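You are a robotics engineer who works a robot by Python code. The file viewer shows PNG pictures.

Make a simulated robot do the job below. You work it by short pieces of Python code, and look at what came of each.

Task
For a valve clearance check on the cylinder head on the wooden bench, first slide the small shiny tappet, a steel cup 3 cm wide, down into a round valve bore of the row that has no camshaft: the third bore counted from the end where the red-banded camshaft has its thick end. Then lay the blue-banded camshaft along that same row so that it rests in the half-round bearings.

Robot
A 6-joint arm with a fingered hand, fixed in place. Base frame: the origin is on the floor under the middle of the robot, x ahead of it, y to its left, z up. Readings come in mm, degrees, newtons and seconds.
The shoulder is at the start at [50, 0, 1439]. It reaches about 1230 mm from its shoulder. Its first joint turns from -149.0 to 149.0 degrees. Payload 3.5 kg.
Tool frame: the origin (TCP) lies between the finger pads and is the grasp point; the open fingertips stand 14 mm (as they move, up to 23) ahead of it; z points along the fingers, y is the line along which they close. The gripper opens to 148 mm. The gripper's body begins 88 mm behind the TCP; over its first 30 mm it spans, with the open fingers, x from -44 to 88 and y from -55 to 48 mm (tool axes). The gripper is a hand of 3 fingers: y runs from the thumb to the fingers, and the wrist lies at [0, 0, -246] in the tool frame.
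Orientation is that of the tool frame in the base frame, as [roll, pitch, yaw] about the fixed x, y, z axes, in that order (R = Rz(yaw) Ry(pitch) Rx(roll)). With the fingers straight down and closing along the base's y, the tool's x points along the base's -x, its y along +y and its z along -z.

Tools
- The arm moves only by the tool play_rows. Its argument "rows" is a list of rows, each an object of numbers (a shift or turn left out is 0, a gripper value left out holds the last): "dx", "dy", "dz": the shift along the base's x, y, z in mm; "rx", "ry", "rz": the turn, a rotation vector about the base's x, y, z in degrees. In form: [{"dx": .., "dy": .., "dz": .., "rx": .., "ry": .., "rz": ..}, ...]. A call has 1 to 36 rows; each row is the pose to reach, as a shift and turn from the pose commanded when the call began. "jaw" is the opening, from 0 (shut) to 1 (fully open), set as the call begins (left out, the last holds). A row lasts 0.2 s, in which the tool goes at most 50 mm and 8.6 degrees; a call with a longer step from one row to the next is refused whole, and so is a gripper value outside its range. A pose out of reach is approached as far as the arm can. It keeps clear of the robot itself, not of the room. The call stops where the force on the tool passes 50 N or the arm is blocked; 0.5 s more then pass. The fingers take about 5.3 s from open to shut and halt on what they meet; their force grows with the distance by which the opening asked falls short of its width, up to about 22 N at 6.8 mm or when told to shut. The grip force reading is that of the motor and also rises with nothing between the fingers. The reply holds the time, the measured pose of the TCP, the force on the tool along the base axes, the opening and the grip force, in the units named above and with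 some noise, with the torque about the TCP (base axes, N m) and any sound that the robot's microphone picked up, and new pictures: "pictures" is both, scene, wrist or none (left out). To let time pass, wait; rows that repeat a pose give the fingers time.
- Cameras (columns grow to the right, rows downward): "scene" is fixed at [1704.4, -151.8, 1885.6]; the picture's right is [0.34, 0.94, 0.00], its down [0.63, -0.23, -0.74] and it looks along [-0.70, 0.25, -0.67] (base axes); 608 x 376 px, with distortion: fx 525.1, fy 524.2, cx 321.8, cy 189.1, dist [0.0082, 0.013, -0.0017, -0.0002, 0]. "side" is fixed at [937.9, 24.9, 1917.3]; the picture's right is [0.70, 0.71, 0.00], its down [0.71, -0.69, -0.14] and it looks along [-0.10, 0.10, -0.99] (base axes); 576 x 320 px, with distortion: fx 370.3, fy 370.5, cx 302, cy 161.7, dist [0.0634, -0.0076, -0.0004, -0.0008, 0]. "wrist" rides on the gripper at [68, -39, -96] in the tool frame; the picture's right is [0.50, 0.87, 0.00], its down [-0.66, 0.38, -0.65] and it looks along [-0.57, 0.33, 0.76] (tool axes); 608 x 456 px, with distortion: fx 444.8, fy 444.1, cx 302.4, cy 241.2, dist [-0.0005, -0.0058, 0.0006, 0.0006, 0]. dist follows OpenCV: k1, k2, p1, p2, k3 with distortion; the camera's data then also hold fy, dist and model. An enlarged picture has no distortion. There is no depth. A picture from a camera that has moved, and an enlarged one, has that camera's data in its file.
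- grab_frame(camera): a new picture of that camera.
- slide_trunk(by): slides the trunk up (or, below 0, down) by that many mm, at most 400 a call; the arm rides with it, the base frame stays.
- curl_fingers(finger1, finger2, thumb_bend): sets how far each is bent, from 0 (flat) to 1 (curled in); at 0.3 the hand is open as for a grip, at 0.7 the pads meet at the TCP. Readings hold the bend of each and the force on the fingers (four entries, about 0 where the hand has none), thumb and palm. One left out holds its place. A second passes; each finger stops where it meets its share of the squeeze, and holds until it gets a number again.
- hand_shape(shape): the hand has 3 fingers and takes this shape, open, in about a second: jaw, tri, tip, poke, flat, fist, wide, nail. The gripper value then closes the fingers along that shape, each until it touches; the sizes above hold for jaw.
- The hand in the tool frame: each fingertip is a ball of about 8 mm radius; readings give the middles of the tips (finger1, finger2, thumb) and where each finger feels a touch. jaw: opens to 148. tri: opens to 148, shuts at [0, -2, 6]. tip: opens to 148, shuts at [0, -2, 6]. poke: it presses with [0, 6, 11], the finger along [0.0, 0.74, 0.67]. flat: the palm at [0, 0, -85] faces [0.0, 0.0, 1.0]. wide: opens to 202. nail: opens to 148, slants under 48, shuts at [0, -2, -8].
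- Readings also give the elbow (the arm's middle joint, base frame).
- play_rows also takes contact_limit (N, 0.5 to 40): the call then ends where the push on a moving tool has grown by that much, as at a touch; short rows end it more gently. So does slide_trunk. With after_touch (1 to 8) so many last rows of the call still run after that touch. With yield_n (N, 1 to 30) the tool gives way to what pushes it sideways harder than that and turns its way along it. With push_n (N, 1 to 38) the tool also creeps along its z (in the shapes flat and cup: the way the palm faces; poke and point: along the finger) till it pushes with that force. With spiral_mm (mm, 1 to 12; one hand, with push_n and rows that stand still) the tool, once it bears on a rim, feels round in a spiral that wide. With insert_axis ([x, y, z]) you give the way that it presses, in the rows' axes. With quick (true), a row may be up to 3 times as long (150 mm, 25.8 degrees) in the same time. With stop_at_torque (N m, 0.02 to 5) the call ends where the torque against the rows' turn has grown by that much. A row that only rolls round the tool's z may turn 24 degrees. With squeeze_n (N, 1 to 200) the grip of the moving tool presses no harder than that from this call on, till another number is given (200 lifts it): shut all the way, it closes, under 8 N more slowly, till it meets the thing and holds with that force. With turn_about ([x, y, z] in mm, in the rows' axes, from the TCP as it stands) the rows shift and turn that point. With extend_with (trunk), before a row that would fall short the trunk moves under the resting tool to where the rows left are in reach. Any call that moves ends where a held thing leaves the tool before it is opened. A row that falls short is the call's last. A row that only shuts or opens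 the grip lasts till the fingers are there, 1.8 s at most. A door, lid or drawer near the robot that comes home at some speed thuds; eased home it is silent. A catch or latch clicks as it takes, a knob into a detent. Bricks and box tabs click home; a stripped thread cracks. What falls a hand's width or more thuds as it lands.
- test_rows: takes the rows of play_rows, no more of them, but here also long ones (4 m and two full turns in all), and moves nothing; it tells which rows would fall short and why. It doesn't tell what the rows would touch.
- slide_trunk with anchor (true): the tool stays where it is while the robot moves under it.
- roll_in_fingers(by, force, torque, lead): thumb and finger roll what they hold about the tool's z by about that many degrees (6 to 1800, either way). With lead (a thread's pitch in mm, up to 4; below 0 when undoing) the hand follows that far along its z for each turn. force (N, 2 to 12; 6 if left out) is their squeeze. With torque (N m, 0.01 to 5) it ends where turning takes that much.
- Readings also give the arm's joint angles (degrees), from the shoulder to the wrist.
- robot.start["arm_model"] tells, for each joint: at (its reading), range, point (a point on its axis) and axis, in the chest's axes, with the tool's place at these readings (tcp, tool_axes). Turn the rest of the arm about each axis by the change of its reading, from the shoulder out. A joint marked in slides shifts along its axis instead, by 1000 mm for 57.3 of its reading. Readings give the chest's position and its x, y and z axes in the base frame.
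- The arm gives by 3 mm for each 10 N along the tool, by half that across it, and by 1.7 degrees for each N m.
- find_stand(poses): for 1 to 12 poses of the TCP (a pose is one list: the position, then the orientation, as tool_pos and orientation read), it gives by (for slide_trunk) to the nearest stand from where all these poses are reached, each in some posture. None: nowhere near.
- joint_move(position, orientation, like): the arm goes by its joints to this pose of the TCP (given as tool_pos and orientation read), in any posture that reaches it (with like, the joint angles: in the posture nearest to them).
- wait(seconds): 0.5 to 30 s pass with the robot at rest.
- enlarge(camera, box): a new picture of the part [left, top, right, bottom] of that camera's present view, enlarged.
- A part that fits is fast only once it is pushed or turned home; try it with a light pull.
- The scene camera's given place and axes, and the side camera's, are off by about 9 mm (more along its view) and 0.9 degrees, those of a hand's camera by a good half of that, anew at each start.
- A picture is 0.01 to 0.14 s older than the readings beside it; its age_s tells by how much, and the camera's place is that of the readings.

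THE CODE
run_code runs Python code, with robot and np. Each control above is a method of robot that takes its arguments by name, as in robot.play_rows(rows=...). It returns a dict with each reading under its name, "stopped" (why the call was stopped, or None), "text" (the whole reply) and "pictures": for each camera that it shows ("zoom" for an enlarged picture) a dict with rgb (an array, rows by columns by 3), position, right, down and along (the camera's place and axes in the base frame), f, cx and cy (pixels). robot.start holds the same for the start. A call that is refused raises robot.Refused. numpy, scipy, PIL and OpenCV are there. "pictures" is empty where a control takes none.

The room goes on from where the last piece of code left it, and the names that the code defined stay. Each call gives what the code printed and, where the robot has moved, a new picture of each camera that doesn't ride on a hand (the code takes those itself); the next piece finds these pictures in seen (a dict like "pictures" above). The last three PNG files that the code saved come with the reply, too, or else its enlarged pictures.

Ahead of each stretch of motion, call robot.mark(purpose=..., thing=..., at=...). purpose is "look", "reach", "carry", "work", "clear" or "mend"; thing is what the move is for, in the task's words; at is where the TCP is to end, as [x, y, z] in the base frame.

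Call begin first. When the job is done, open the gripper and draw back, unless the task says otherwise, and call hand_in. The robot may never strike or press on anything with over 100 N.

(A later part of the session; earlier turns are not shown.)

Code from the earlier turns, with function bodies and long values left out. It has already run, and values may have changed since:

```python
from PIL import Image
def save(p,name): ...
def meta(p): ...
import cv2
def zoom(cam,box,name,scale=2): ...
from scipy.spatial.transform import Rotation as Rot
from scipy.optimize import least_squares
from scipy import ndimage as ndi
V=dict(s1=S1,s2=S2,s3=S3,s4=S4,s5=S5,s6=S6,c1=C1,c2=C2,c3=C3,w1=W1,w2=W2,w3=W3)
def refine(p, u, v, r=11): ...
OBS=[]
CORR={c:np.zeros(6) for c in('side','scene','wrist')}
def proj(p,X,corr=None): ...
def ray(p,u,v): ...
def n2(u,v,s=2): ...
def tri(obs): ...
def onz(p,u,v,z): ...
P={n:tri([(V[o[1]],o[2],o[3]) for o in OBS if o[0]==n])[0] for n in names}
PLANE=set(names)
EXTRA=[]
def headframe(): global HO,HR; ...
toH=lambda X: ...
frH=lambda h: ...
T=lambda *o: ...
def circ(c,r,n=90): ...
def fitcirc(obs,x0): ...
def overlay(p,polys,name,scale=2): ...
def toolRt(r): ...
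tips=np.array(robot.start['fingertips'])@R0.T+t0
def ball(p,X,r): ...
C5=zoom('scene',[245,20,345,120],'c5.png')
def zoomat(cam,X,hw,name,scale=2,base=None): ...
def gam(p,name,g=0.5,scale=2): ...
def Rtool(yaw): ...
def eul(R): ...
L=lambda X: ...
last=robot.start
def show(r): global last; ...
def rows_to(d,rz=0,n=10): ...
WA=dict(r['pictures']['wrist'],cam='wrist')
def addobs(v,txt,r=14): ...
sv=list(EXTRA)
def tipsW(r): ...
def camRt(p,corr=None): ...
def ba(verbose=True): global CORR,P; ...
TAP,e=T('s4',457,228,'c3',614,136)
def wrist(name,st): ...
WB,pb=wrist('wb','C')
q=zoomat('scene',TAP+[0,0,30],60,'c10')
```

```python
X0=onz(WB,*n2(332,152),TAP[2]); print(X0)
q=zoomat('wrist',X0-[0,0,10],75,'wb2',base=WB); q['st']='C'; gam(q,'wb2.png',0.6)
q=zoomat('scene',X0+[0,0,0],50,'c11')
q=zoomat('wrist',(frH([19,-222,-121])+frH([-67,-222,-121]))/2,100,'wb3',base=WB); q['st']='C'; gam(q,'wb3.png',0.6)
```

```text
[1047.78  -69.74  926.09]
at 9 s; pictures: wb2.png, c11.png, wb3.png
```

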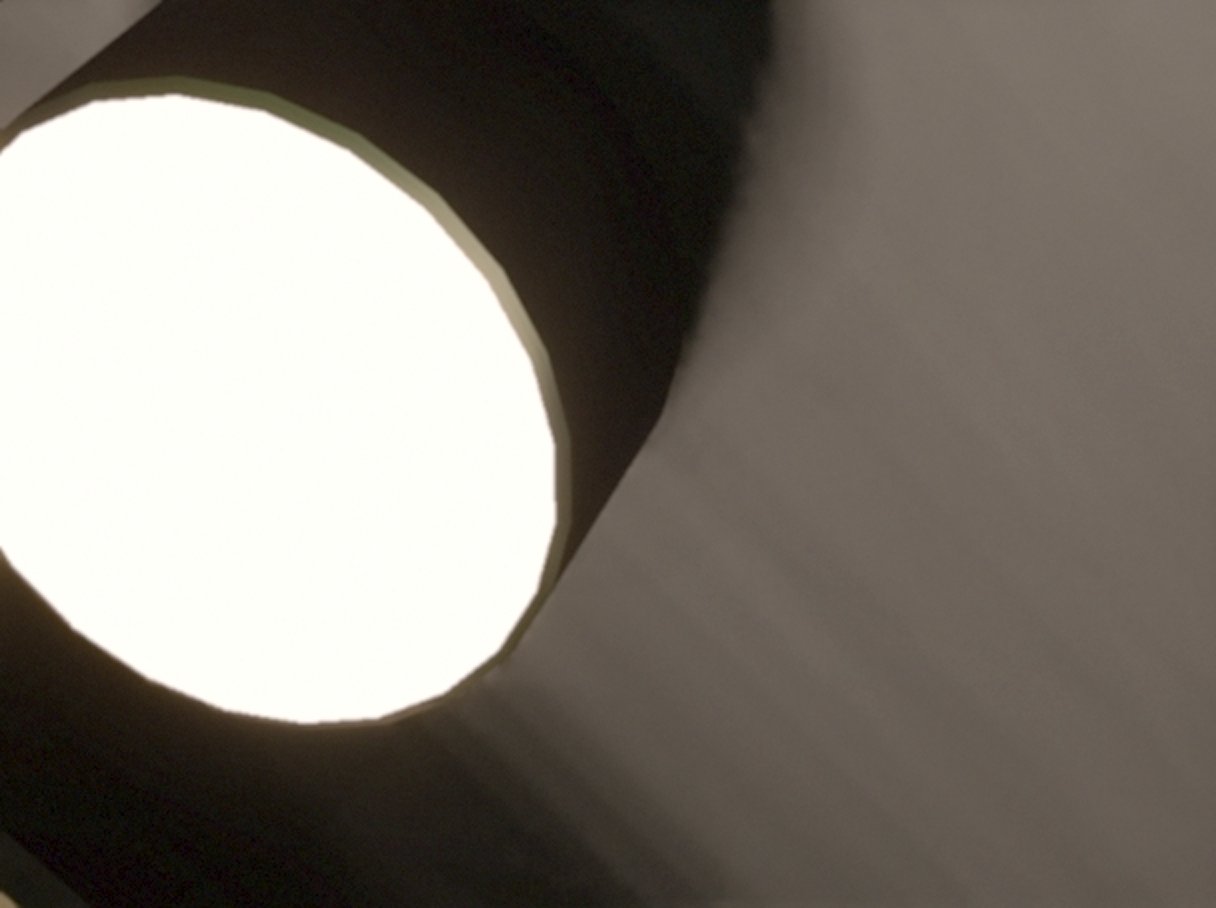

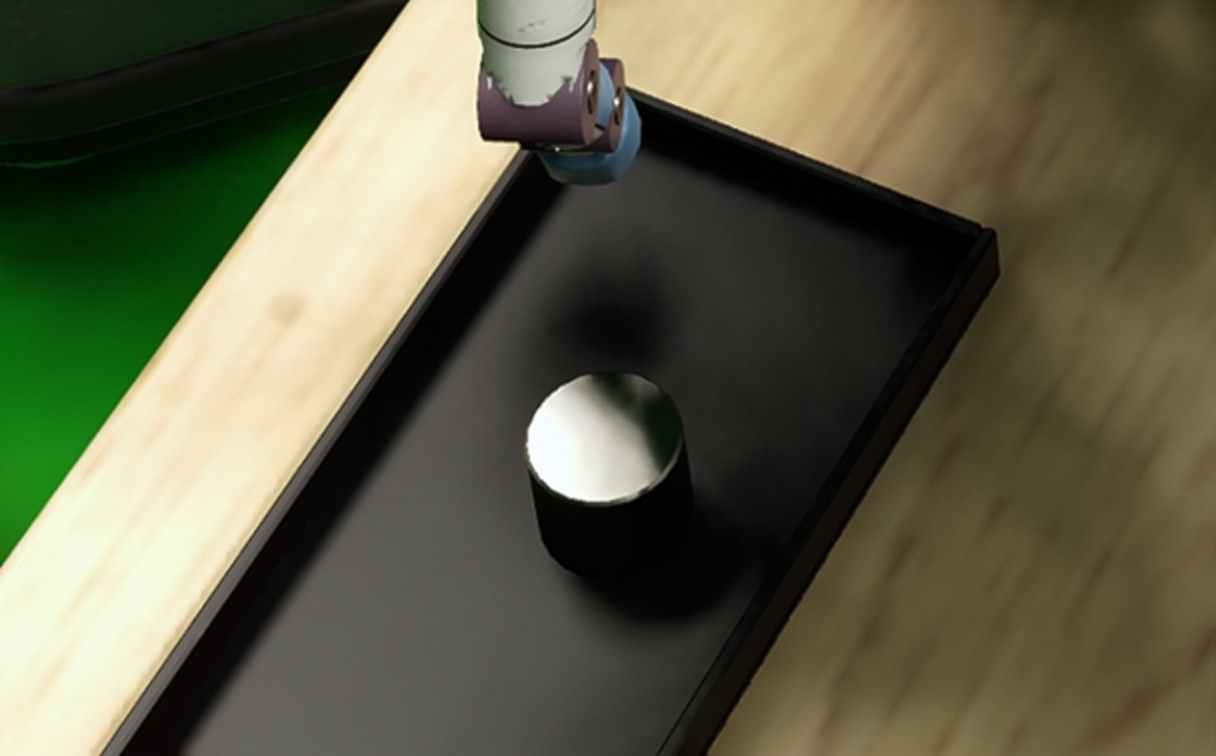

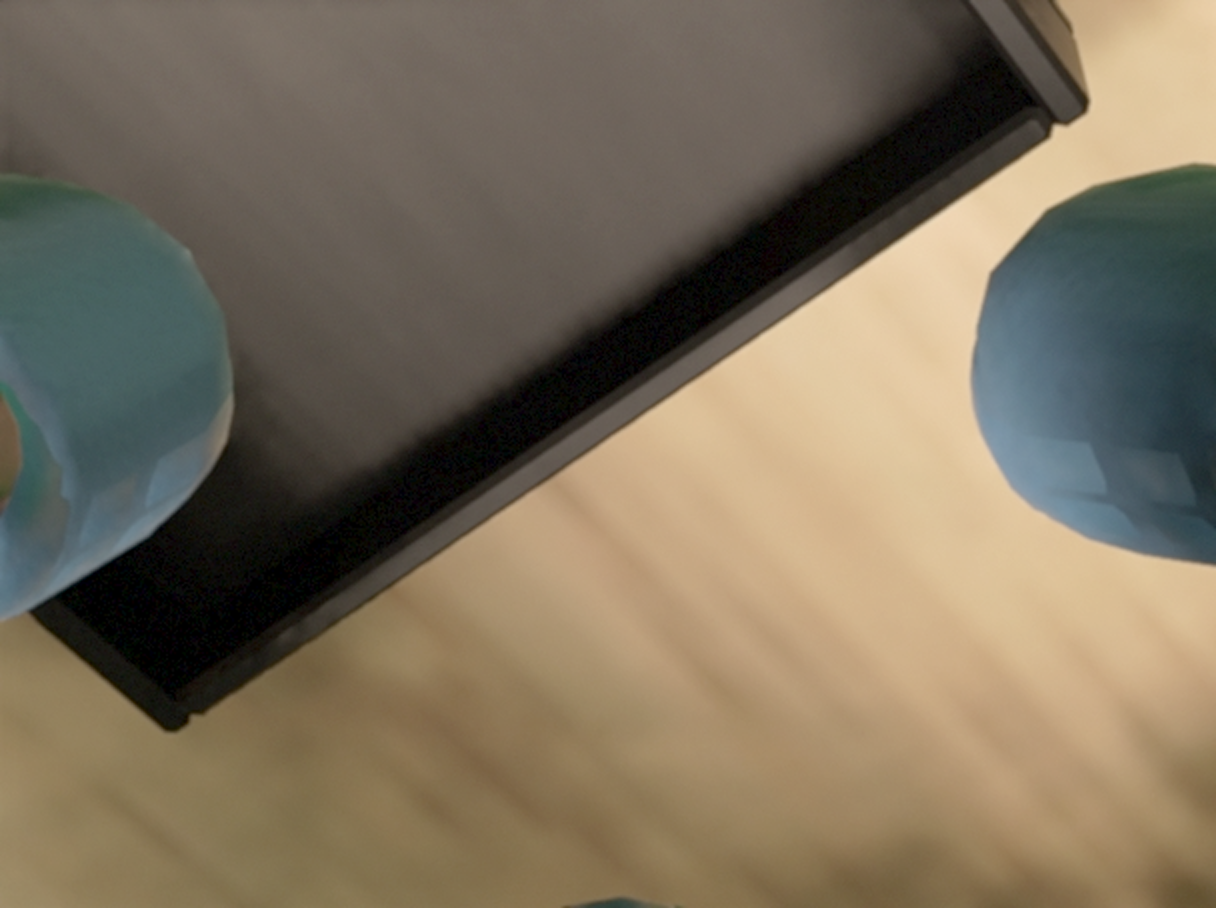

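```python
def whitedisc(p,thr=235,seed=None):
    g=p['rgb'].astype(float).min(2); g=cv2.resize(g,None,fx=3,fy=3,interpolation=cv2.INTER_CUBIC)
    lab,n=ndi.label(g>thr)
    l=np.argmax(np.bincount(lab.ravel())[1:])+1 if seed is None else lab[int(seed[1]*3),int(seed[0]*3)]
    c=max(cv2.findContours((lab==l).astype(np.uint8),cv2.RETR_EXTERNAL,cv2.CHAIN_APPROX_NONE)[0],key=len)[:,0]
    c=c[(c[:,0]>2)&(c[:,1]>2)&(c[:,0]<g.shape[1]-3)&(c[:,1]<g.shape[0]-3)]
    return (c+.5)/3-.5
def circ_on(p,uv,z):
    Q=np.array([onz(p,u,v,z) for u,v in uv])[:,:2]
    s=least_squares(lambda x:np.linalg.norm(Q-x[:2],axis=1)-x[2],[*Q.mean(0),13],loss='cauchy',f_scale=.1)
    return np.array([s.x[0],s.x[1],z]),s.x[2],np.std(s.fun)
uvb=whitedisc(V['wb2'],170)[::10]; c,r_,e=circ_on(V['wb2'],uvb,926); print(c,r_,e)
uv6=whitedisc(V['c6'],170,seed=n2(597,301))[::5]; c6,r6,e=circ_on(V['c6'],uv6,926); print(c6,r6,e)
uv4=whitedisc(V['s4'],120,seed=n2(457,228))[::3]; c4,r4,e=circ_on(V['s4'],uv4,926); print(c4,r4,e)
uva=whitedisc(V['wa'],170,seed=n2(591,10)); ca,ra,e=circ_on(V['wa'],uva,926); print(ca,ra,e)
V['wb2']['sig']=.8; V['wb3']['sig']=1.; V['c6']['sig']=.8; V['c11']['sig']=.5; V['s4']['sig']=.5
OBS+=[('tapN','wb2',*proj(V['wb2'],c)),('tapN','c11',*n2(604,437)),('tapO','c6',*proj(V['c6'],c6)),('tapO','s4',*proj(V['s4'],c4)),('tapO','wa',*proj(V['wa'],ca)),
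('T1','c6',*n2(534,114)),('T1','wb3',*n2(1046,115)),('T1','s4',*n2(360,105)),('T2','wb3',*n2(184,707)),('T2','c11',*n2(981,231)),('T2','s4',*n2(738,111))]
sv2=list(EXTRA); EXTRA[:]=[]
ba(); headframe(); print(P['tapN'],P['tapO'],P['T1'],P['T2'],circ_on(V['wb2'],uvb,P['tapN'][2])[1],circ_on(V['c6'],uv6,P['tapO'][2])[1],circ_on(V['s4'],uv4,P['tapO'][2])[1])
EXTRA[:]=sv2+[('c10',tipsW(last)[1],*n2(753,266),2.5)]
for v,Xk,u,w_,s in EXTRA: print(v,proj(V[v],Xk)-[u,w_],end=' ')
ba(); headframe(); print(P['tapN'],P['tapO'],P['T1'],P['T2'],circ_on(V['wb2'],uvb,P['tapN'][2])[1],circ_on(V['c6'],uv6,P['tapO'][2])[1])
for v,Xk,u,w_,s in EXTRA: print(v,proj(V[v],Xk)-[u,w_],end=' ')
```

```text
[1061.28  -72.96  926.  ] 13.469378241446273 0.03685599035767805
[1003.88  -56.75  926.  ] 13.33913493821071 0.06340218568728424
[1003.66  -57.4   926.  ] 13.421803463740439 0.07556692581493925
[1004.02  -57.44  926.  ] 13.440002854356202 0.08837328037201506
side [ 4.85 -3.6  15.61 -0.26 -0.48 -0.3 ] sd [1.8  1.64 4.18 0.08 0.09 0.2 ]
scene [12.1   9.66  1.2  -0.07  0.21  0.38] sd [3.18 2.87 4.07 0.04 0.16 0.14]
wrist [ 2.14  3.47 -2.83 -0.17 -0.53 -0.07] sd [1.67 2.67 2.96 0.05 0.14 0.16]
A [-0.03  0.38 -0.42 -0.03  0.05  0.01] sd [0.25 0.33 0.34 0.05 0.06 0.04]
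B [ 0.04 -0.28  0.27 -0.   -0.07 -0.  ] sd [0.23 0.26 0.26 0.05 0.05 0.04]
C [ 0.01 -0.03  0.08  0.02  0.   -0.01] sd [0.23 0.23 0.24 0.06 0.06 0.06]
pt sd [0.83 0.77 3.76] cost 65.62060128186866
{'s1': 0.16, 's2': 0.23, 'w1': 0.15, 'c1': 0.15, 'c2': 0.15, 'w2': 0.17, 's3': 0.16, 'w3': 0.21, 'wa1': 0.12, 'wa2': 0.16, 'wb2': 0.33, 'c11': 0.54, 'c6': 0.85, 's4': 0.39, 'wa': 0.27, 'wb3': 0.79}
HO [ 861.63  152.91 1031.5 ] angle of a 135.2342055529851
[1061.53  -68.27  925.85] [1006.28  -51.7   925.29] [973.78 -50.11 911.72] [1031.88    8.66  910.66] 12.977393207624383 13.160898580150127 13.23525997720391
c5 [ -4.22 -10.57] c5 [ -3.19 -11.64] c5 [-2.9  -8.62] s8 [-10.61  -9.63] s8 [ -6.68 -11.75] w0 [8.18 3.56] w0 [-12.27 -11.6 ] w0 [ 25.79 -13.14] c9 [-16.69  -9.02] wa [ 8.28 -3.41] wa [12.33 -7.79] wa [ 5.59 -9.52] c10 [-15.78  -5.51] side [-0.02 -5.72  2.45 -0.3  -0.42 -0.01] sd [1.41 1.29 1.03 0.08 0.09 0.07]
scene [  4.93   6.06 -13.55  -0.06   0.43   0.58] sd [1.47 0.89 1.44 0.04 0.07 0.05]
wrist [  5.51   2.74 -10.67  -0.15  -0.71   0.14] sd [0.44 0.4  0.62 0.05 0.07 0.07]
A [-0.18  0.38 -0.82 -0.05  0.02  0.02] sd [0.26 0.31 0.45 0.05 0.05 0.04]
B [ 0.19  0.04  0.27 -0.04 -0.07  0.01] sd [0.24 0.22 0.27 0.05 0.05 0.04]
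C [ 0.04 -0.29  0.15  0.09  0.02 -0.02] sd [0.23 0.27 0.26 0.07 0.06 0.06]
pt sd [0.33 0.3  0.53] cost 86.92993449419002
{'s1': 0.17, 's2': 0.23, 'w1': 0.16, 'c1': 0.15, 'c2': 0.15, 'w2': 0.17, 's3': 0.16, 'w3': 0.21, 'wa1': 0.12, 'wa2': 0.16, 'wb2': 0.43, 'c11': 0.9, 'c6': 0.95, 's4': 0.33, 'wa': 0.25, 'wb3': 1.05}
HO [ 858.39  151.29 1034.1 ] angle of a 134.94312840854786
[1060.19  -73.84  928.13] [1003.78  -56.57  926.76] [970.84 -54.74 913.05] [1030.23    4.4   912.58] 13.212681523020063 13.317260428569957
c5 [ 0.66 -0.11] c5 [-0.56 -1.93] c5 [-0.67  1.78] s8 [ 0.05 -0.79] s8 [-0.6  -3.07] w0 [3.   0.13] w0 [-0.76  5.47] w0 [-6.18  1.42] c9 [-4.54 -0.53] wa [ 0.23 -3.92] wa [-3.92 -1.66] wa [ 0.94 -2.53] c10 [-3.93 -1.24]
at 9 s; pictures: none, as the robot has not moved
```

```python
WB2,pb=wrist('wb4','C')
q=zoomat('wrist',P['tapN']-[0,0,10],90,'wb5',base=WB2); q['st']='C'; gam(q,'wb5.png',0.5)
uv=whitedisc(q,170)[::10]; print(circ_on(q,uv,926),circ_on(V['wb2'],uvb,926))
print(meta(q),meta(V['wb2']),meta(WB))
q=zoomat('scene',P['tapN']-[0,0,10],50,'c12'); overlay(q,[circ(P['tapN'],13.3)],'c12.png')
```

```text
(array([1060.95,  -73.08,  926.  ]), np.float64(13.40332474479304), np.float64(0.03874960028407116)) (array([1060.93,  -73.08,  926.  ]), np.float64(13.39114477745458), np.float64(0.03707665282957113))
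{'position': array([1009.7, -128.5, 1076.5]), 'right': array([-0.99, -0.12,  0.  ]), 'down': array([-0.09,  0.75,  0.65]), 'along': array([-0.08,  0.65, -0.76]), 'f': 1482.6, 'cx': 864.7, 'cy': 809.0, 'age_s': 0.108, 'cam': 'wrist', 'st': 'C', '_R': array([[-0.99, -0.09, -0.08],
       [-0.12,  0.75,  0.65],
       [ 0.  ,  0.65, -0.76]])} {'position': array([1009.7, -128.5, 1076.5]), 'right': array([-0.99, -0.12,  0.  ]), 'down': array([-0.09,  0.75,  0.65]), 'along': array([-0.08,  0.65, -0.76]), 'f': 1783.8, 'cx': 828.4, 'cy': 932.8, 'age_s': 0.108, 'cam': 'wrist', 'st': 'C', '_R': array([[-0.99, -0.09, -0.08],
       [-0.12,  0.75,  0.65],
       [ 0.  ,  0.65, -0.76]]), 'sig': 0.8} {'position': array([1009.7, -128.5, 1076.5]), 'right': array([-0.99, -0.12,  0.  ]), 'down': array([-0.09,  0.75,  0.65]), 'along': array([-0.08,  0.65, -0.76]), 'f': 444.8, 'cx': 302.4, 'cy': 241.2, 'fy': 444.1, 'dist': array([-0.  , -0.01,  0.  ,  0.  ,  0.  ]), 'model': 'radial', 'age_s': 0.109, 'cam': 'wrist', 'st': 'C', '_R': array([[-0.99, -0.09, -0.08],
       [-0.12,  0.75,  0.65],
       [ 0.  ,  0.65, -0.76]])}
at 9 s; pictures: wb5.png, c12.png
```

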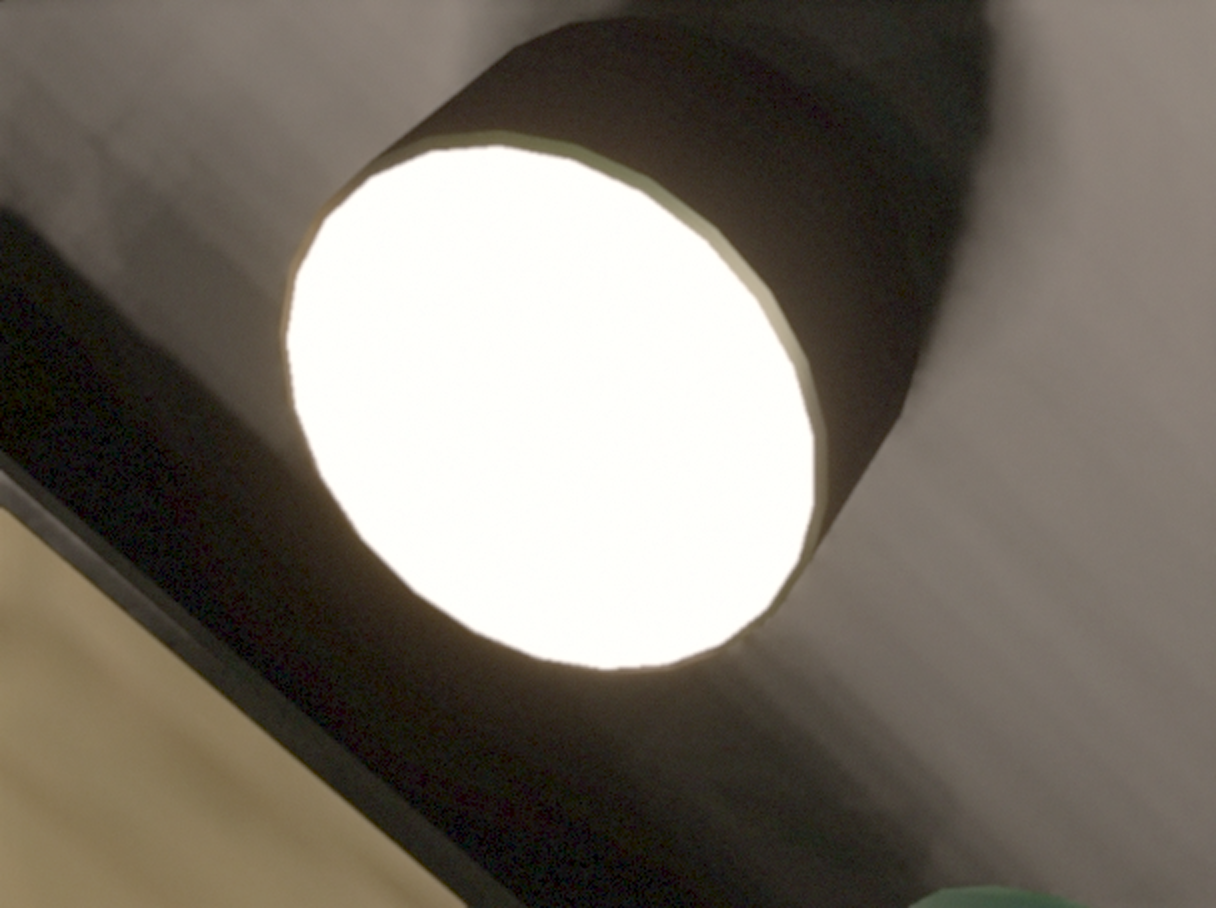

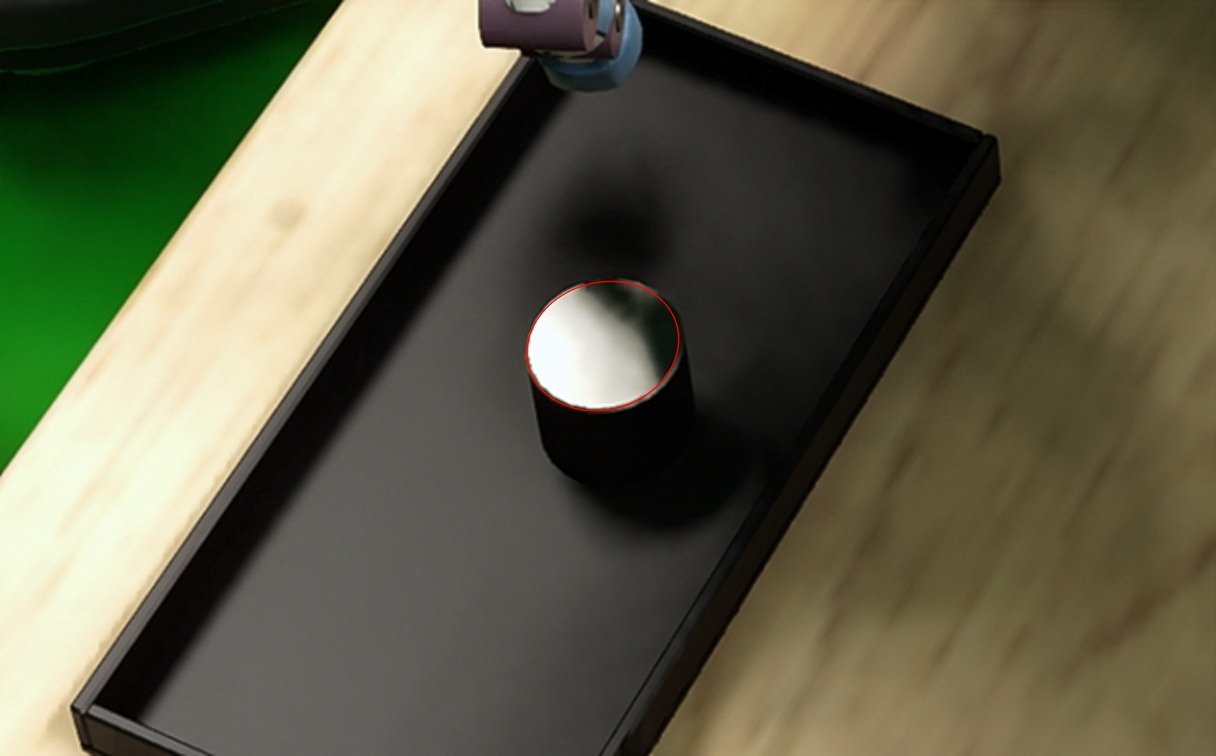

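```python
LW=245.7
def tiltR(mag,az):
    # lean so that the fingers point toward base azimuth az
    a=np.radians(az); return Rot.from_rotvec(np.radians(mag)*np.array([np.sin(a),-np.cos(a),0])).as_matrix()
def path(Xg,Rg,n,cur=None,ease=True):
    R,t=toolRt(cur or last); rv=Rot.from_matrix(Rg@R.T).as_rotvec(); out=[]
    for k in range(1,n+1):
        s=k/n; s=s*s*(3-2*s) if ease else s
        Rk=Rot.from_rotvec(rv*s).as_matrix()@R; d=(np.asarray(Xg)[:2]-t[:2])*s; g=np.degrees(rv*s)
        out.append(dict(dx=float(d[0]),dy=float(d[1]),dz=float(LW*(Rk[2,2]-R[2,2])),rx=float(g[0]),ry=float(g[1]),rz=float(g[2])))
    return out
TAPN=circ_on(V['wb5'],uv,926.7)[0]; print(TAPN)
for mag in (4.5,5,5.5,6,6.5,7):
    Rg=tiltR(mag,42)@Rtool(67.2); Xg=TAPN-Rg[:,2]*6; wv=Xg-LW*Rg[:,2]
    tp=np.array([[18.9,10.7,6.1],[-18.9,11,5.9],[0,-22,6.7]])@Rg.T
    print(mag,np.hypot(wv[0]-50,wv[1]),tp[:,2],robot.test_rows(rows=path(Xg,Rg,7))['text'].split('\n')[0])
q=V['wb5']; overlay(q,[circ(TAPN,13.35),circ(TAPN-[0,0,.5],13.8),circ(TAPN-[0,0,24],13.8),circ(TAPN-[0,0,25],13.8)],'o.png')
im=np.array(Image.open('o.png')); Image.fromarray((255*(im/255.)**.45).astype(np.uint8)).save('o.png')
```

```text
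[1060.71  -73.35  926.7 ]
4.5 999.785169772442 [-7.78 -4.91 -5.94] would fall short: row 7 (row 7: joint 2, 3 at its end (1 is at the shoulder); short by 7.0 mm and 0.0 degrees; no clear posture reaches the last pose from here; with extend_with the robot looks for a place from which the rows are in reach)
5 998.2926700756698 [-7.96 -4.8  -5.86] would fall short: row 7 (row 7: joint 2, 3 at its end (1 is at the shoulder); short by 6.0 mm and 0.0 degrees; no clear posture reaches the last pose from here; with extend_with the robot looks for a place from which the rows are in reach)
5.5 996.8038786587408 [-8.15 -4.68 -5.77] would fall short: row 7 (row 7: joint 2, 3 at its end (1 is at the shoulder); short by 4.0 mm and 0.0 degrees; no clear posture reaches the last pose from here; with extend_with the robot looks for a place from which the rows are in reach)
6 995.3189142308133 [-8.33 -4.57 -5.68] every row is in reach
6.5 993.8378946168698 [-8.51 -4.46 -5.6 ] every row is in reach
7 992.3609367426747 [-8.69 -4.34 -5.51] every row is in reach
at 9 s; pictures: scene, side, o.png
```

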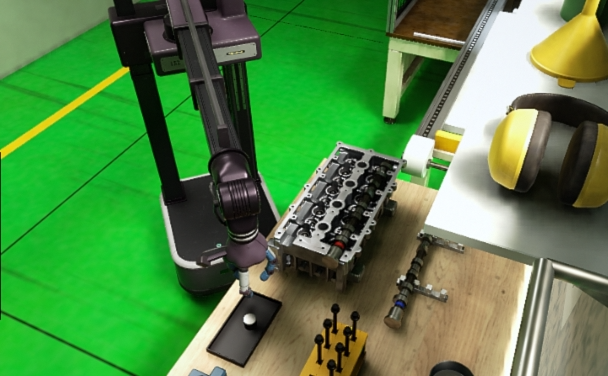

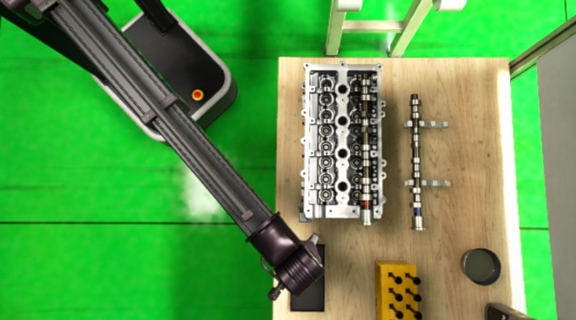

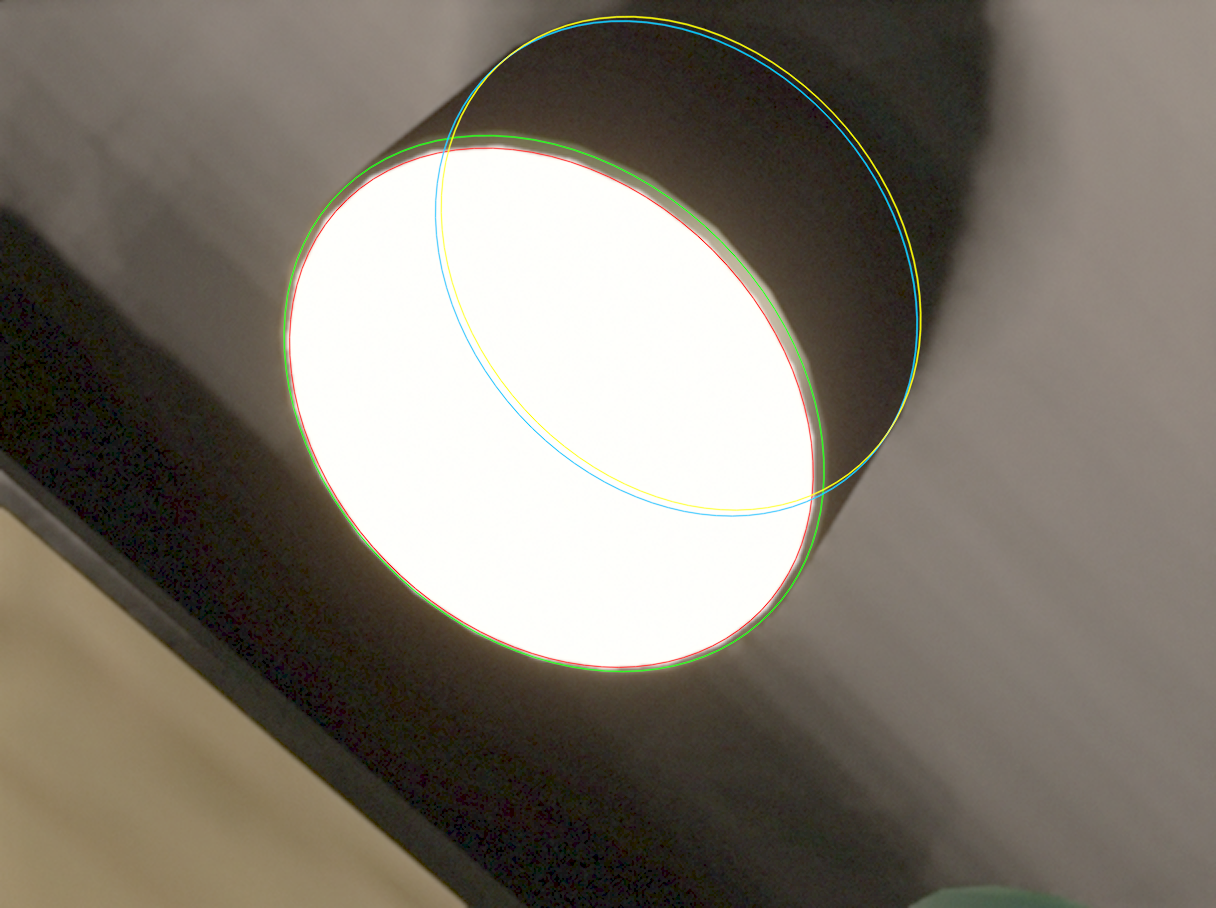

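```python
RG=tiltR(7.2,42)@Rtool(67.2); Xg=TAPN-RG[:,2]*6
robot.mark(purpose='reach',thing='tappet',at=L([Xg[0],Xg[1],932]))
r=show(robot.play_rows(rows=path(Xg,RG,7)))
r=show(robot.slide_trunk(by=float(934.5-r['tool_pos'][2])))
RD=r
WD,_=wrist('wd','D')
q=zoomat('wrist',TAPN-[0,0,3],140,'wd1',base=WD); q['st']='D'
overlay(q,[ball(q,x,8) for x in tipsW(r)]+[circ(TAPN,13.4)],'wd1.png')
q=zoomat('scene',TAPN+[0,0,10],45,'c13'); overlay(q,[ball(q,x,8) for x in tipsW(r)]+[circ(TAPN,13.4)],'c13.png')
```

```text
time: 10.4
tool_pos: [1061.0, -74.8, 981.3]
orientation: [-176.6, 6.7, -112.5]
force: [0.2, -0.4, -0.3]
ft_torque: [0.02, 0.04, 0.02]
grip_width: 44.2
grasp_force: 0.0
shape: tri
bend: [0.58, 0.58, 0.58]
finger forces: [0.0, 0.1, 0.0, 0.0, 0.1, 0.0]
fingertips: [[26.0, 14.7, 6.1], [-26.0, 15.1, 5.9], [0.1, -30.6, 6.7]]
joint angles: [5.5, 0.0, 15.8, 15.8, 5.3, -84.9, -162.9]
elbow: [936.3, -81.1, 1223.2]
joints allow a turn about the tool's z of: [330.0, -10.0]
trunk travel left (down, up): [-739.0, 231.0]
chest position: [-0.8, 1.3, 1224.3]
chest axes: [[1.0, 0.0, 0.0], [0.0, 1.0, -0.0001], [0.0, 0.0001, 1.0]]
time: 11.7
tool_pos: [1060.6, -74.0, 938.1]
orientation: [-174.9, 6.7, -112.3]
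force: [3.5, 1.3, 28.2]
ft_torque: [-0.41, -0.88, 0.04]
grip_width: 46.7
grasp_force: 0.2
shape: tri
bend: [0.58, 0.58, 0.57]
finger forces: [0.0, 0.0, 0.0, 0.0, 28.3, 0.0]
fingertips: [[26.0, 14.7, 6.1], [-26.0, 15.1, 5.9], [-0.1, -30.1, 4.2]]
touch: [-, -, [5.2, -31.7, 13.1]]
joint angles: [5.4, 0.0, 15.7, 15.7, 4.9, -83.2, -163.0]
elbow: [932.6, -83.1, 1181.1]
trunk travel left (down, up): [-692.0, 278.0]
chest position: [-2.0, 0.5, 1177.7]
chest axes: [[1.0, 0.0001, 0.0027], [-0.0001, 1.0, -0.0003], [-0.0027, 0.0003, 1.0]]
at 12 s; pictures: scene, side, wd1.png, c13.png
```

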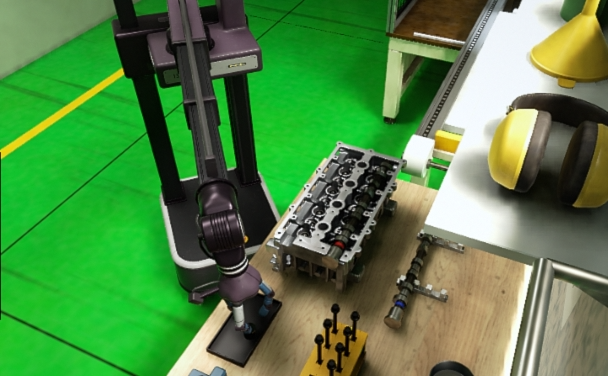

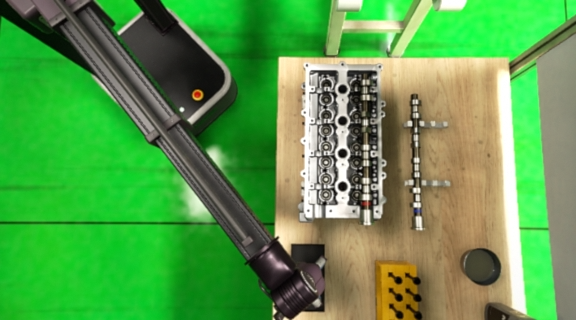

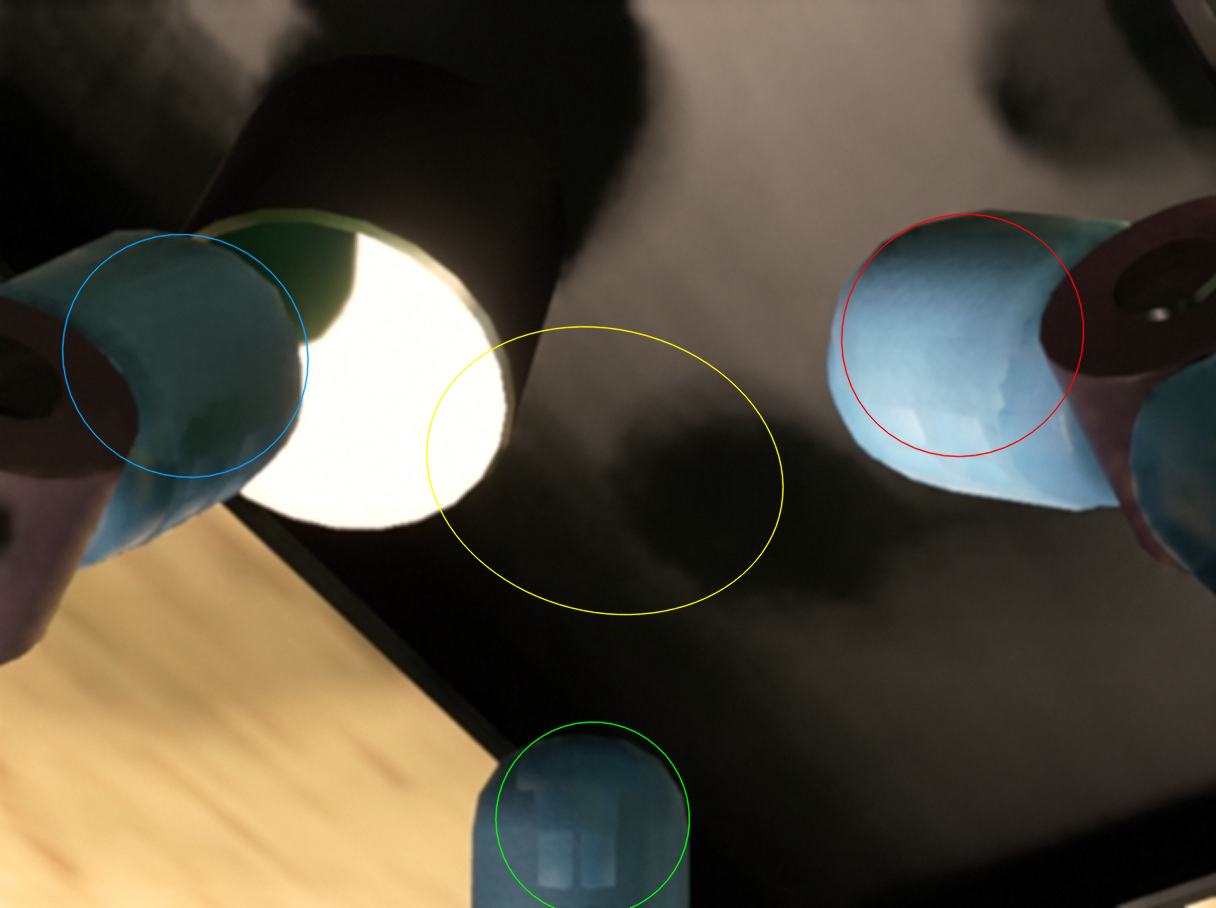

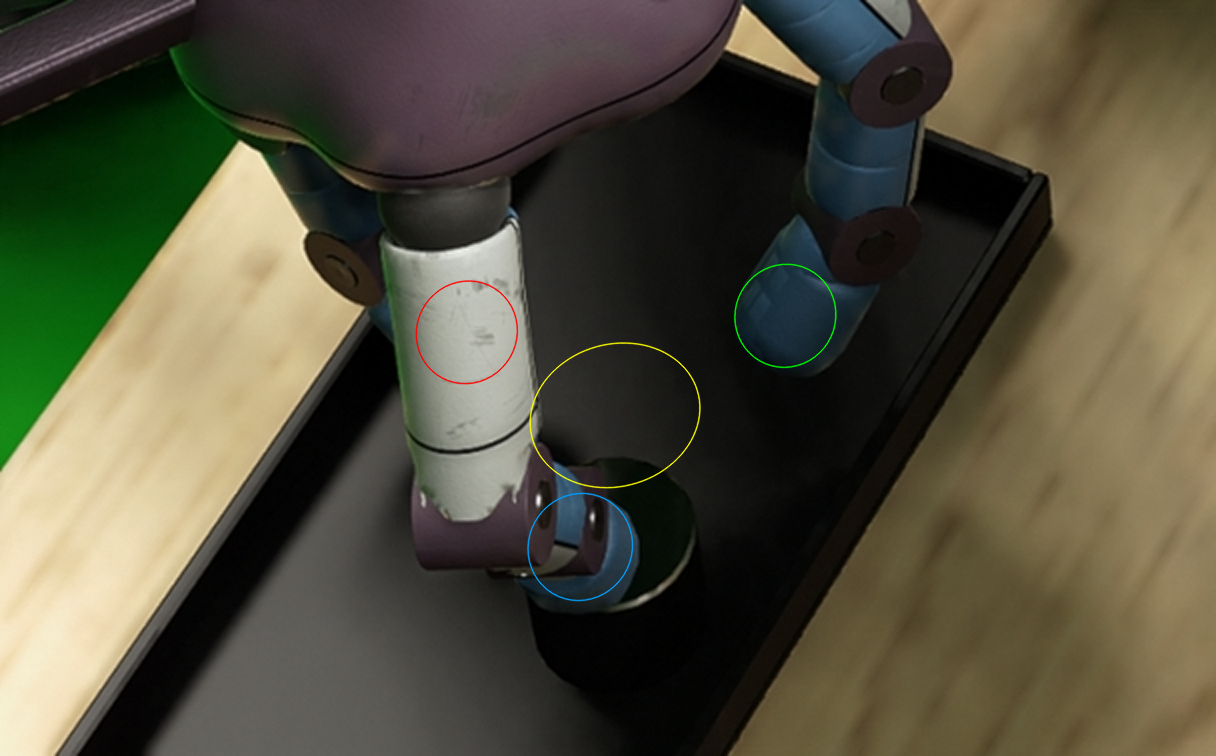

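```python
R,t=toolRt(RD); print('touch',R@np.array([5.2,-31.7,13.1])+t, tipsW(RD))
print('tappet under thumb',onz(V['wd1'],*n2(333,370),926.7))
robot.mark(purpose='mend',thing='tappet',at=L([t[0],t[1],957]))
r=show(robot.slide_trunk(by=22))
def tappos(name,st):
    Wx,_=wrist(name,st); save(Wx,name+'.png'); return Wx
WE=tappos('we','E')
r=show(robot.wait(seconds=1.5)); RE=r
WE2=tappos('we2','E')
Image.fromarray(np.hstack([WE['rgb'],WE2['rgb']])).save('we2.png')
q=zoomat('scene',TAPN+[25,0,0],55,'c14')
```

```text
touch [1089.38  -90.1   927.33] [[1038.08  -91.74  927.73]
 [1057.29  -43.82  933.96]
 [1088.79  -85.26  936.61]]
tappet under thumb [1081.28  -78.86  926.7 ]
time: 12.8
tool_pos: [1060.7, -73.9, 955.5]
orientation: [-176.7, 6.6, -112.6]
force: [-0.1, 0.2, 0.7]
ft_torque: [0.02, -0.02, 0.03]
grip_width: 42.4
grasp_force: 0.0
shape: tri
bend: [0.58, 0.58, 0.59]
finger forces: [0.0, 0.1, 0.0, 0.1, 0.0, 0.0]
fingertips: [[26.0, 14.7, 6.1], [-26.0, 15.1, 5.9], [-0.3, -30.3, 6.3]]
joint angles: [5.4, 0.0, 15.8, 15.8, 5.3, -84.9, -162.9]
elbow: [935.4, -82.6, 1199.9]
trunk travel left (down, up): [-714.0, 256.0]
chest position: [-0.8, 0.2, 1199.0]
chest axes: [[1.0, -0.0001, 0.0002], [0.0001, 1.0, 0.0], [-0.0002, 0.0, 1.0]]
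time: 14.3
tool_pos: [1061.0, -73.8, 955.8]
orientation: [-176.6, 6.6, -112.6]
force: [0.4, -0.1, 0.6]
mean force: [-0.04, 0.03, 0.09]
ft_torque: [-0.01, -0.02, -0.05]
grip_width: 43.4
grasp_force: 0.1
shape: tri
bend: [0.58, 0.58, 0.58]
finger forces: [0.1, 0.1, 0.0, 0.1, 0.1, 0.1]
fingertips: [[26.0, 14.7, 6.1], [-26.0, 15.1, 5.9], [-0.3, -30.3, 6.3]]
joint angles: [5.4, 0.0, 15.8, 15.8, 5.4, -84.9, -162.9]
elbow: [935.4, -82.6, 1199.9]
trunk travel left (down, up): [-714.0, 256.0]
chest position: [-0.6, 0.1, 1199.5]
chest axes: [[1.0, 0.0, 0.0], [0.0, 1.0, 0.0], [0.0, 0.0, 1.0]]
at 14 s; pictures: scene, side, we.png, we2.png, c14.png
```

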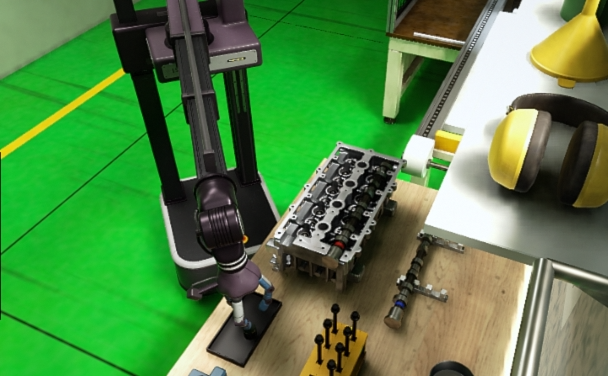

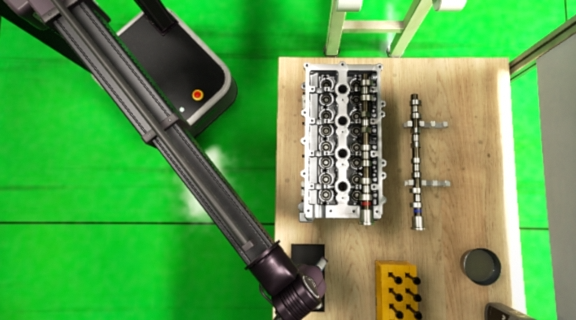

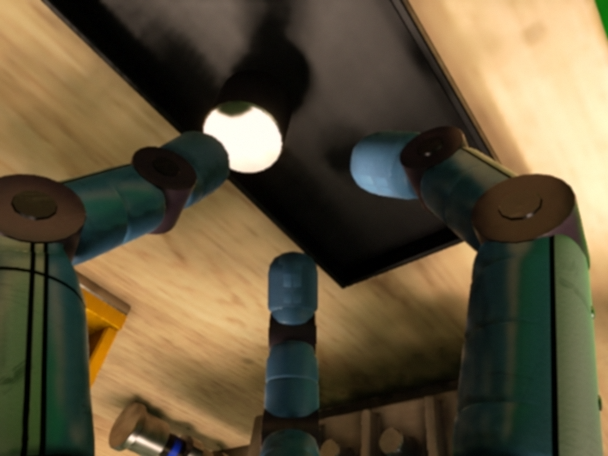

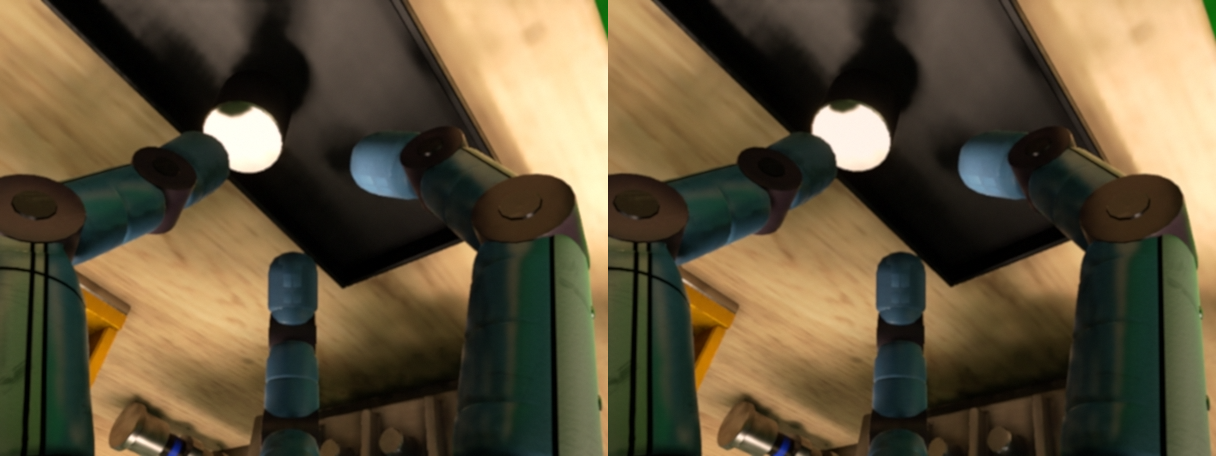

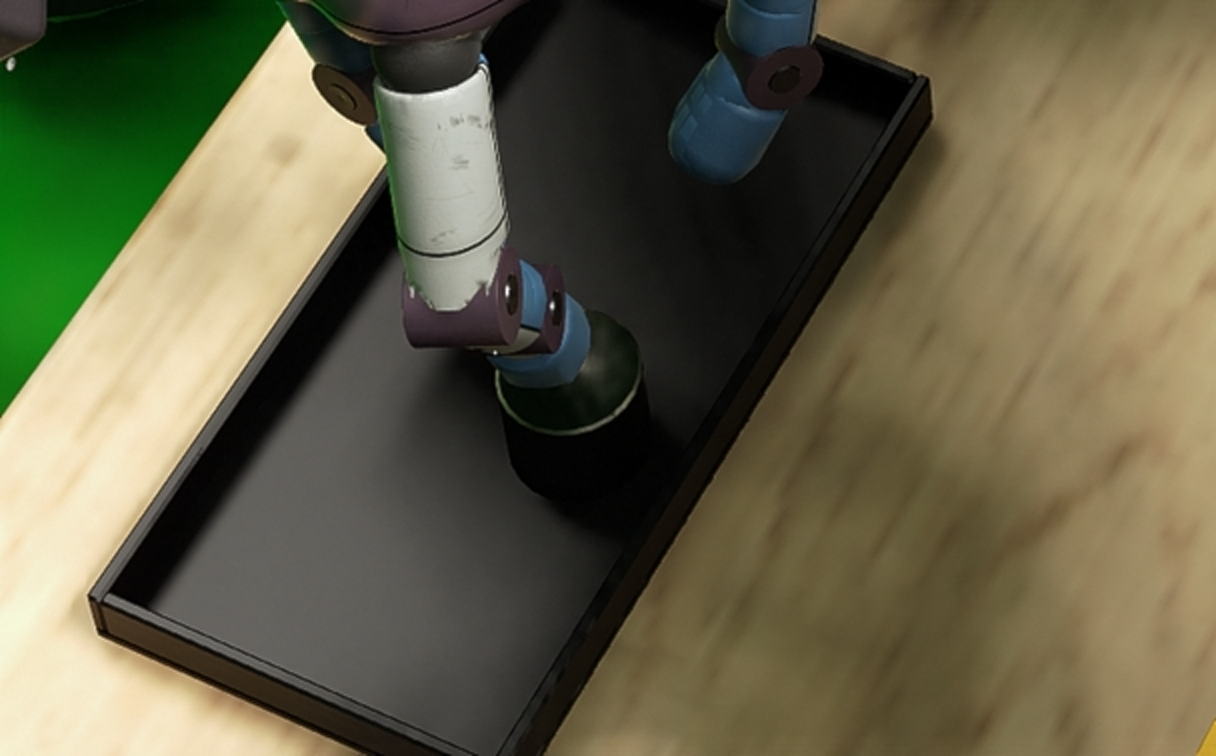

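```python
q=zoomat('wrist',np.array([1081,-79,922]),80,'we3',base=WE2); q['st']='E'
uv=whitedisc(q,170)[::8]
for z in (926.5,927.5,928.5): print(circ_on(q,uv,z))
TAP2=circ_on(q,uv,927.3)[0]
RG=tiltR(11.0,22)@Rtool(-2.8); Xg=TAP2-RG[:,2]*6; wv=Xg-LW*RG[:,2]
tp=np.array([[18.9,10.7,6.1],[-18.9,11,5.9],[0,-22,6.5]])@RG.T
rows=path(Xg,RG,13); tr=robot.test_rows(rows=rows)['text']
print(np.hypot(wv[0]-50,wv[1]),tp[:,2],tr)
assert tr.startswith('every') and np.linalg.norm(TAP2[:2]-[1081.3,-78.9])<3
zg=927.3+2.3-tp[1,2]
robot.mark(purpose='reach',thing='tappet',at=L([Xg[0],Xg[1],zg]))
r=show(robot.play_rows(rows=rows))
r=show(robot.slide_trunk(by=float(zg-r['tool_pos'][2]),contact_limit=4)); RF=r
print(zg,tipsW(r))
WF,_=wrist('wf','F')
q=zoomat('wrist',TAP2-[0,0,3],140,'wf1',base=WF); q['st']='F'
overlay(q,[ball(q,x,8) for x in tipsW(r)]+[circ(TAP2,13.4)],'wf1.png')
q=zoomat('scene',TAP2+[0,0,10],45,'c15'); overlay(q,[ball(q,x,8) for x in tipsW(r)]+[circ(TAP2,13.4)],'c15.png')
```

```text
(array([1082.81,  -78.59,  926.5 ]), np.float64(13.3151049372973), np.float64(1.48144409909882))
(array([1082.61,  -79.26,  927.5 ]), np.float64(13.211686521503895), np.float64(1.4699493452362795))
(array([1082.41,  -79.93,  928.5 ]), np.float64(13.108268166016066), np.float64(1.4584542960504758))
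992.8831422758938 [-8.41 -1.64 -8.14] every row is in reach
fingertips at the last pose, as now bent (base frame): [[1058.0, -63.0, 949.0], [1109.0, -66.0, 958.0], [1081.0, -109.0, 950.0]]
time: 17.5
tool_pos: [1080.8, -79.7, 956.2]
orientation: [175.3, 10.0, 176.6]
force: [-0.2, -0.3, -0.3]
ft_torque: [-0.02, 0.0, 0.0]
grip_width: 43.4
grasp_force: 0.1
shape: tri
bend: [0.58, 0.58, 0.58]
finger forces: [0.0, 0.0, 0.0, 0.1, 0.1, 0.0]
fingertips: [[26.0, 14.7, 6.1], [-26.0, 15.1, 5.9], [-0.3, -30.3, 6.3]]
joint angles: [5.6, 0.0, 15.8, 15.8, 5.1, -80.3, -93.2]
elbow: [936.8, -87.8, 1200.0]
joints allow a turn about the tool's z of: [260.0, -70.0]
trunk travel left (down, up): [-714.0, 256.0]
chest position: [-0.6, 0.1, 1199.0]
chest axes: [[1.0, 0.0, 0.0], [0.0, 1.0, 0.0], [0.0, 0.0, 1.0]]
time: 19.9
tool_pos: [1080.2, -79.1, 934.2]
orientation: [175.3, 10.0, 176.6]
force: [-0.3, 0.5, 0.1]
ft_torque: [0.0, 0.04, 0.0]
grip_width: 43.4
grasp_force: 0.1
shape: tri
bend: [0.58, 0.58, 0.58]
finger forces: [0.0, 0.0, 0.0, 0.0, 0.0, 0.0]
fingertips: [[26.0, 14.7, 6.1], [-26.0, 15.1, 5.9], [-0.3, -30.3, 6.3]]
joint angles: [5.6, 0.0, 15.8, 15.8, 5.2, -80.3, -93.2]
elbow: [937.3, -86.1, 1175.0]
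trunk travel left (down, up): [-689.0, 281.0]
chest position: [-0.5, 0.2, 1173.9]
chest axes: [[1.0, 0.0, 0.0], [0.0, 1.0, 0.0], [0.0, 0.0, 1.0]]
931.2375039927679 [[1056.38  -62.51  924.88]
 [1107.49  -65.16  934.14]
 [1080.25 -108.84  925.62]]
at 20 s; pictures: scene, side, we3.png, wf1.png, c15.png
```

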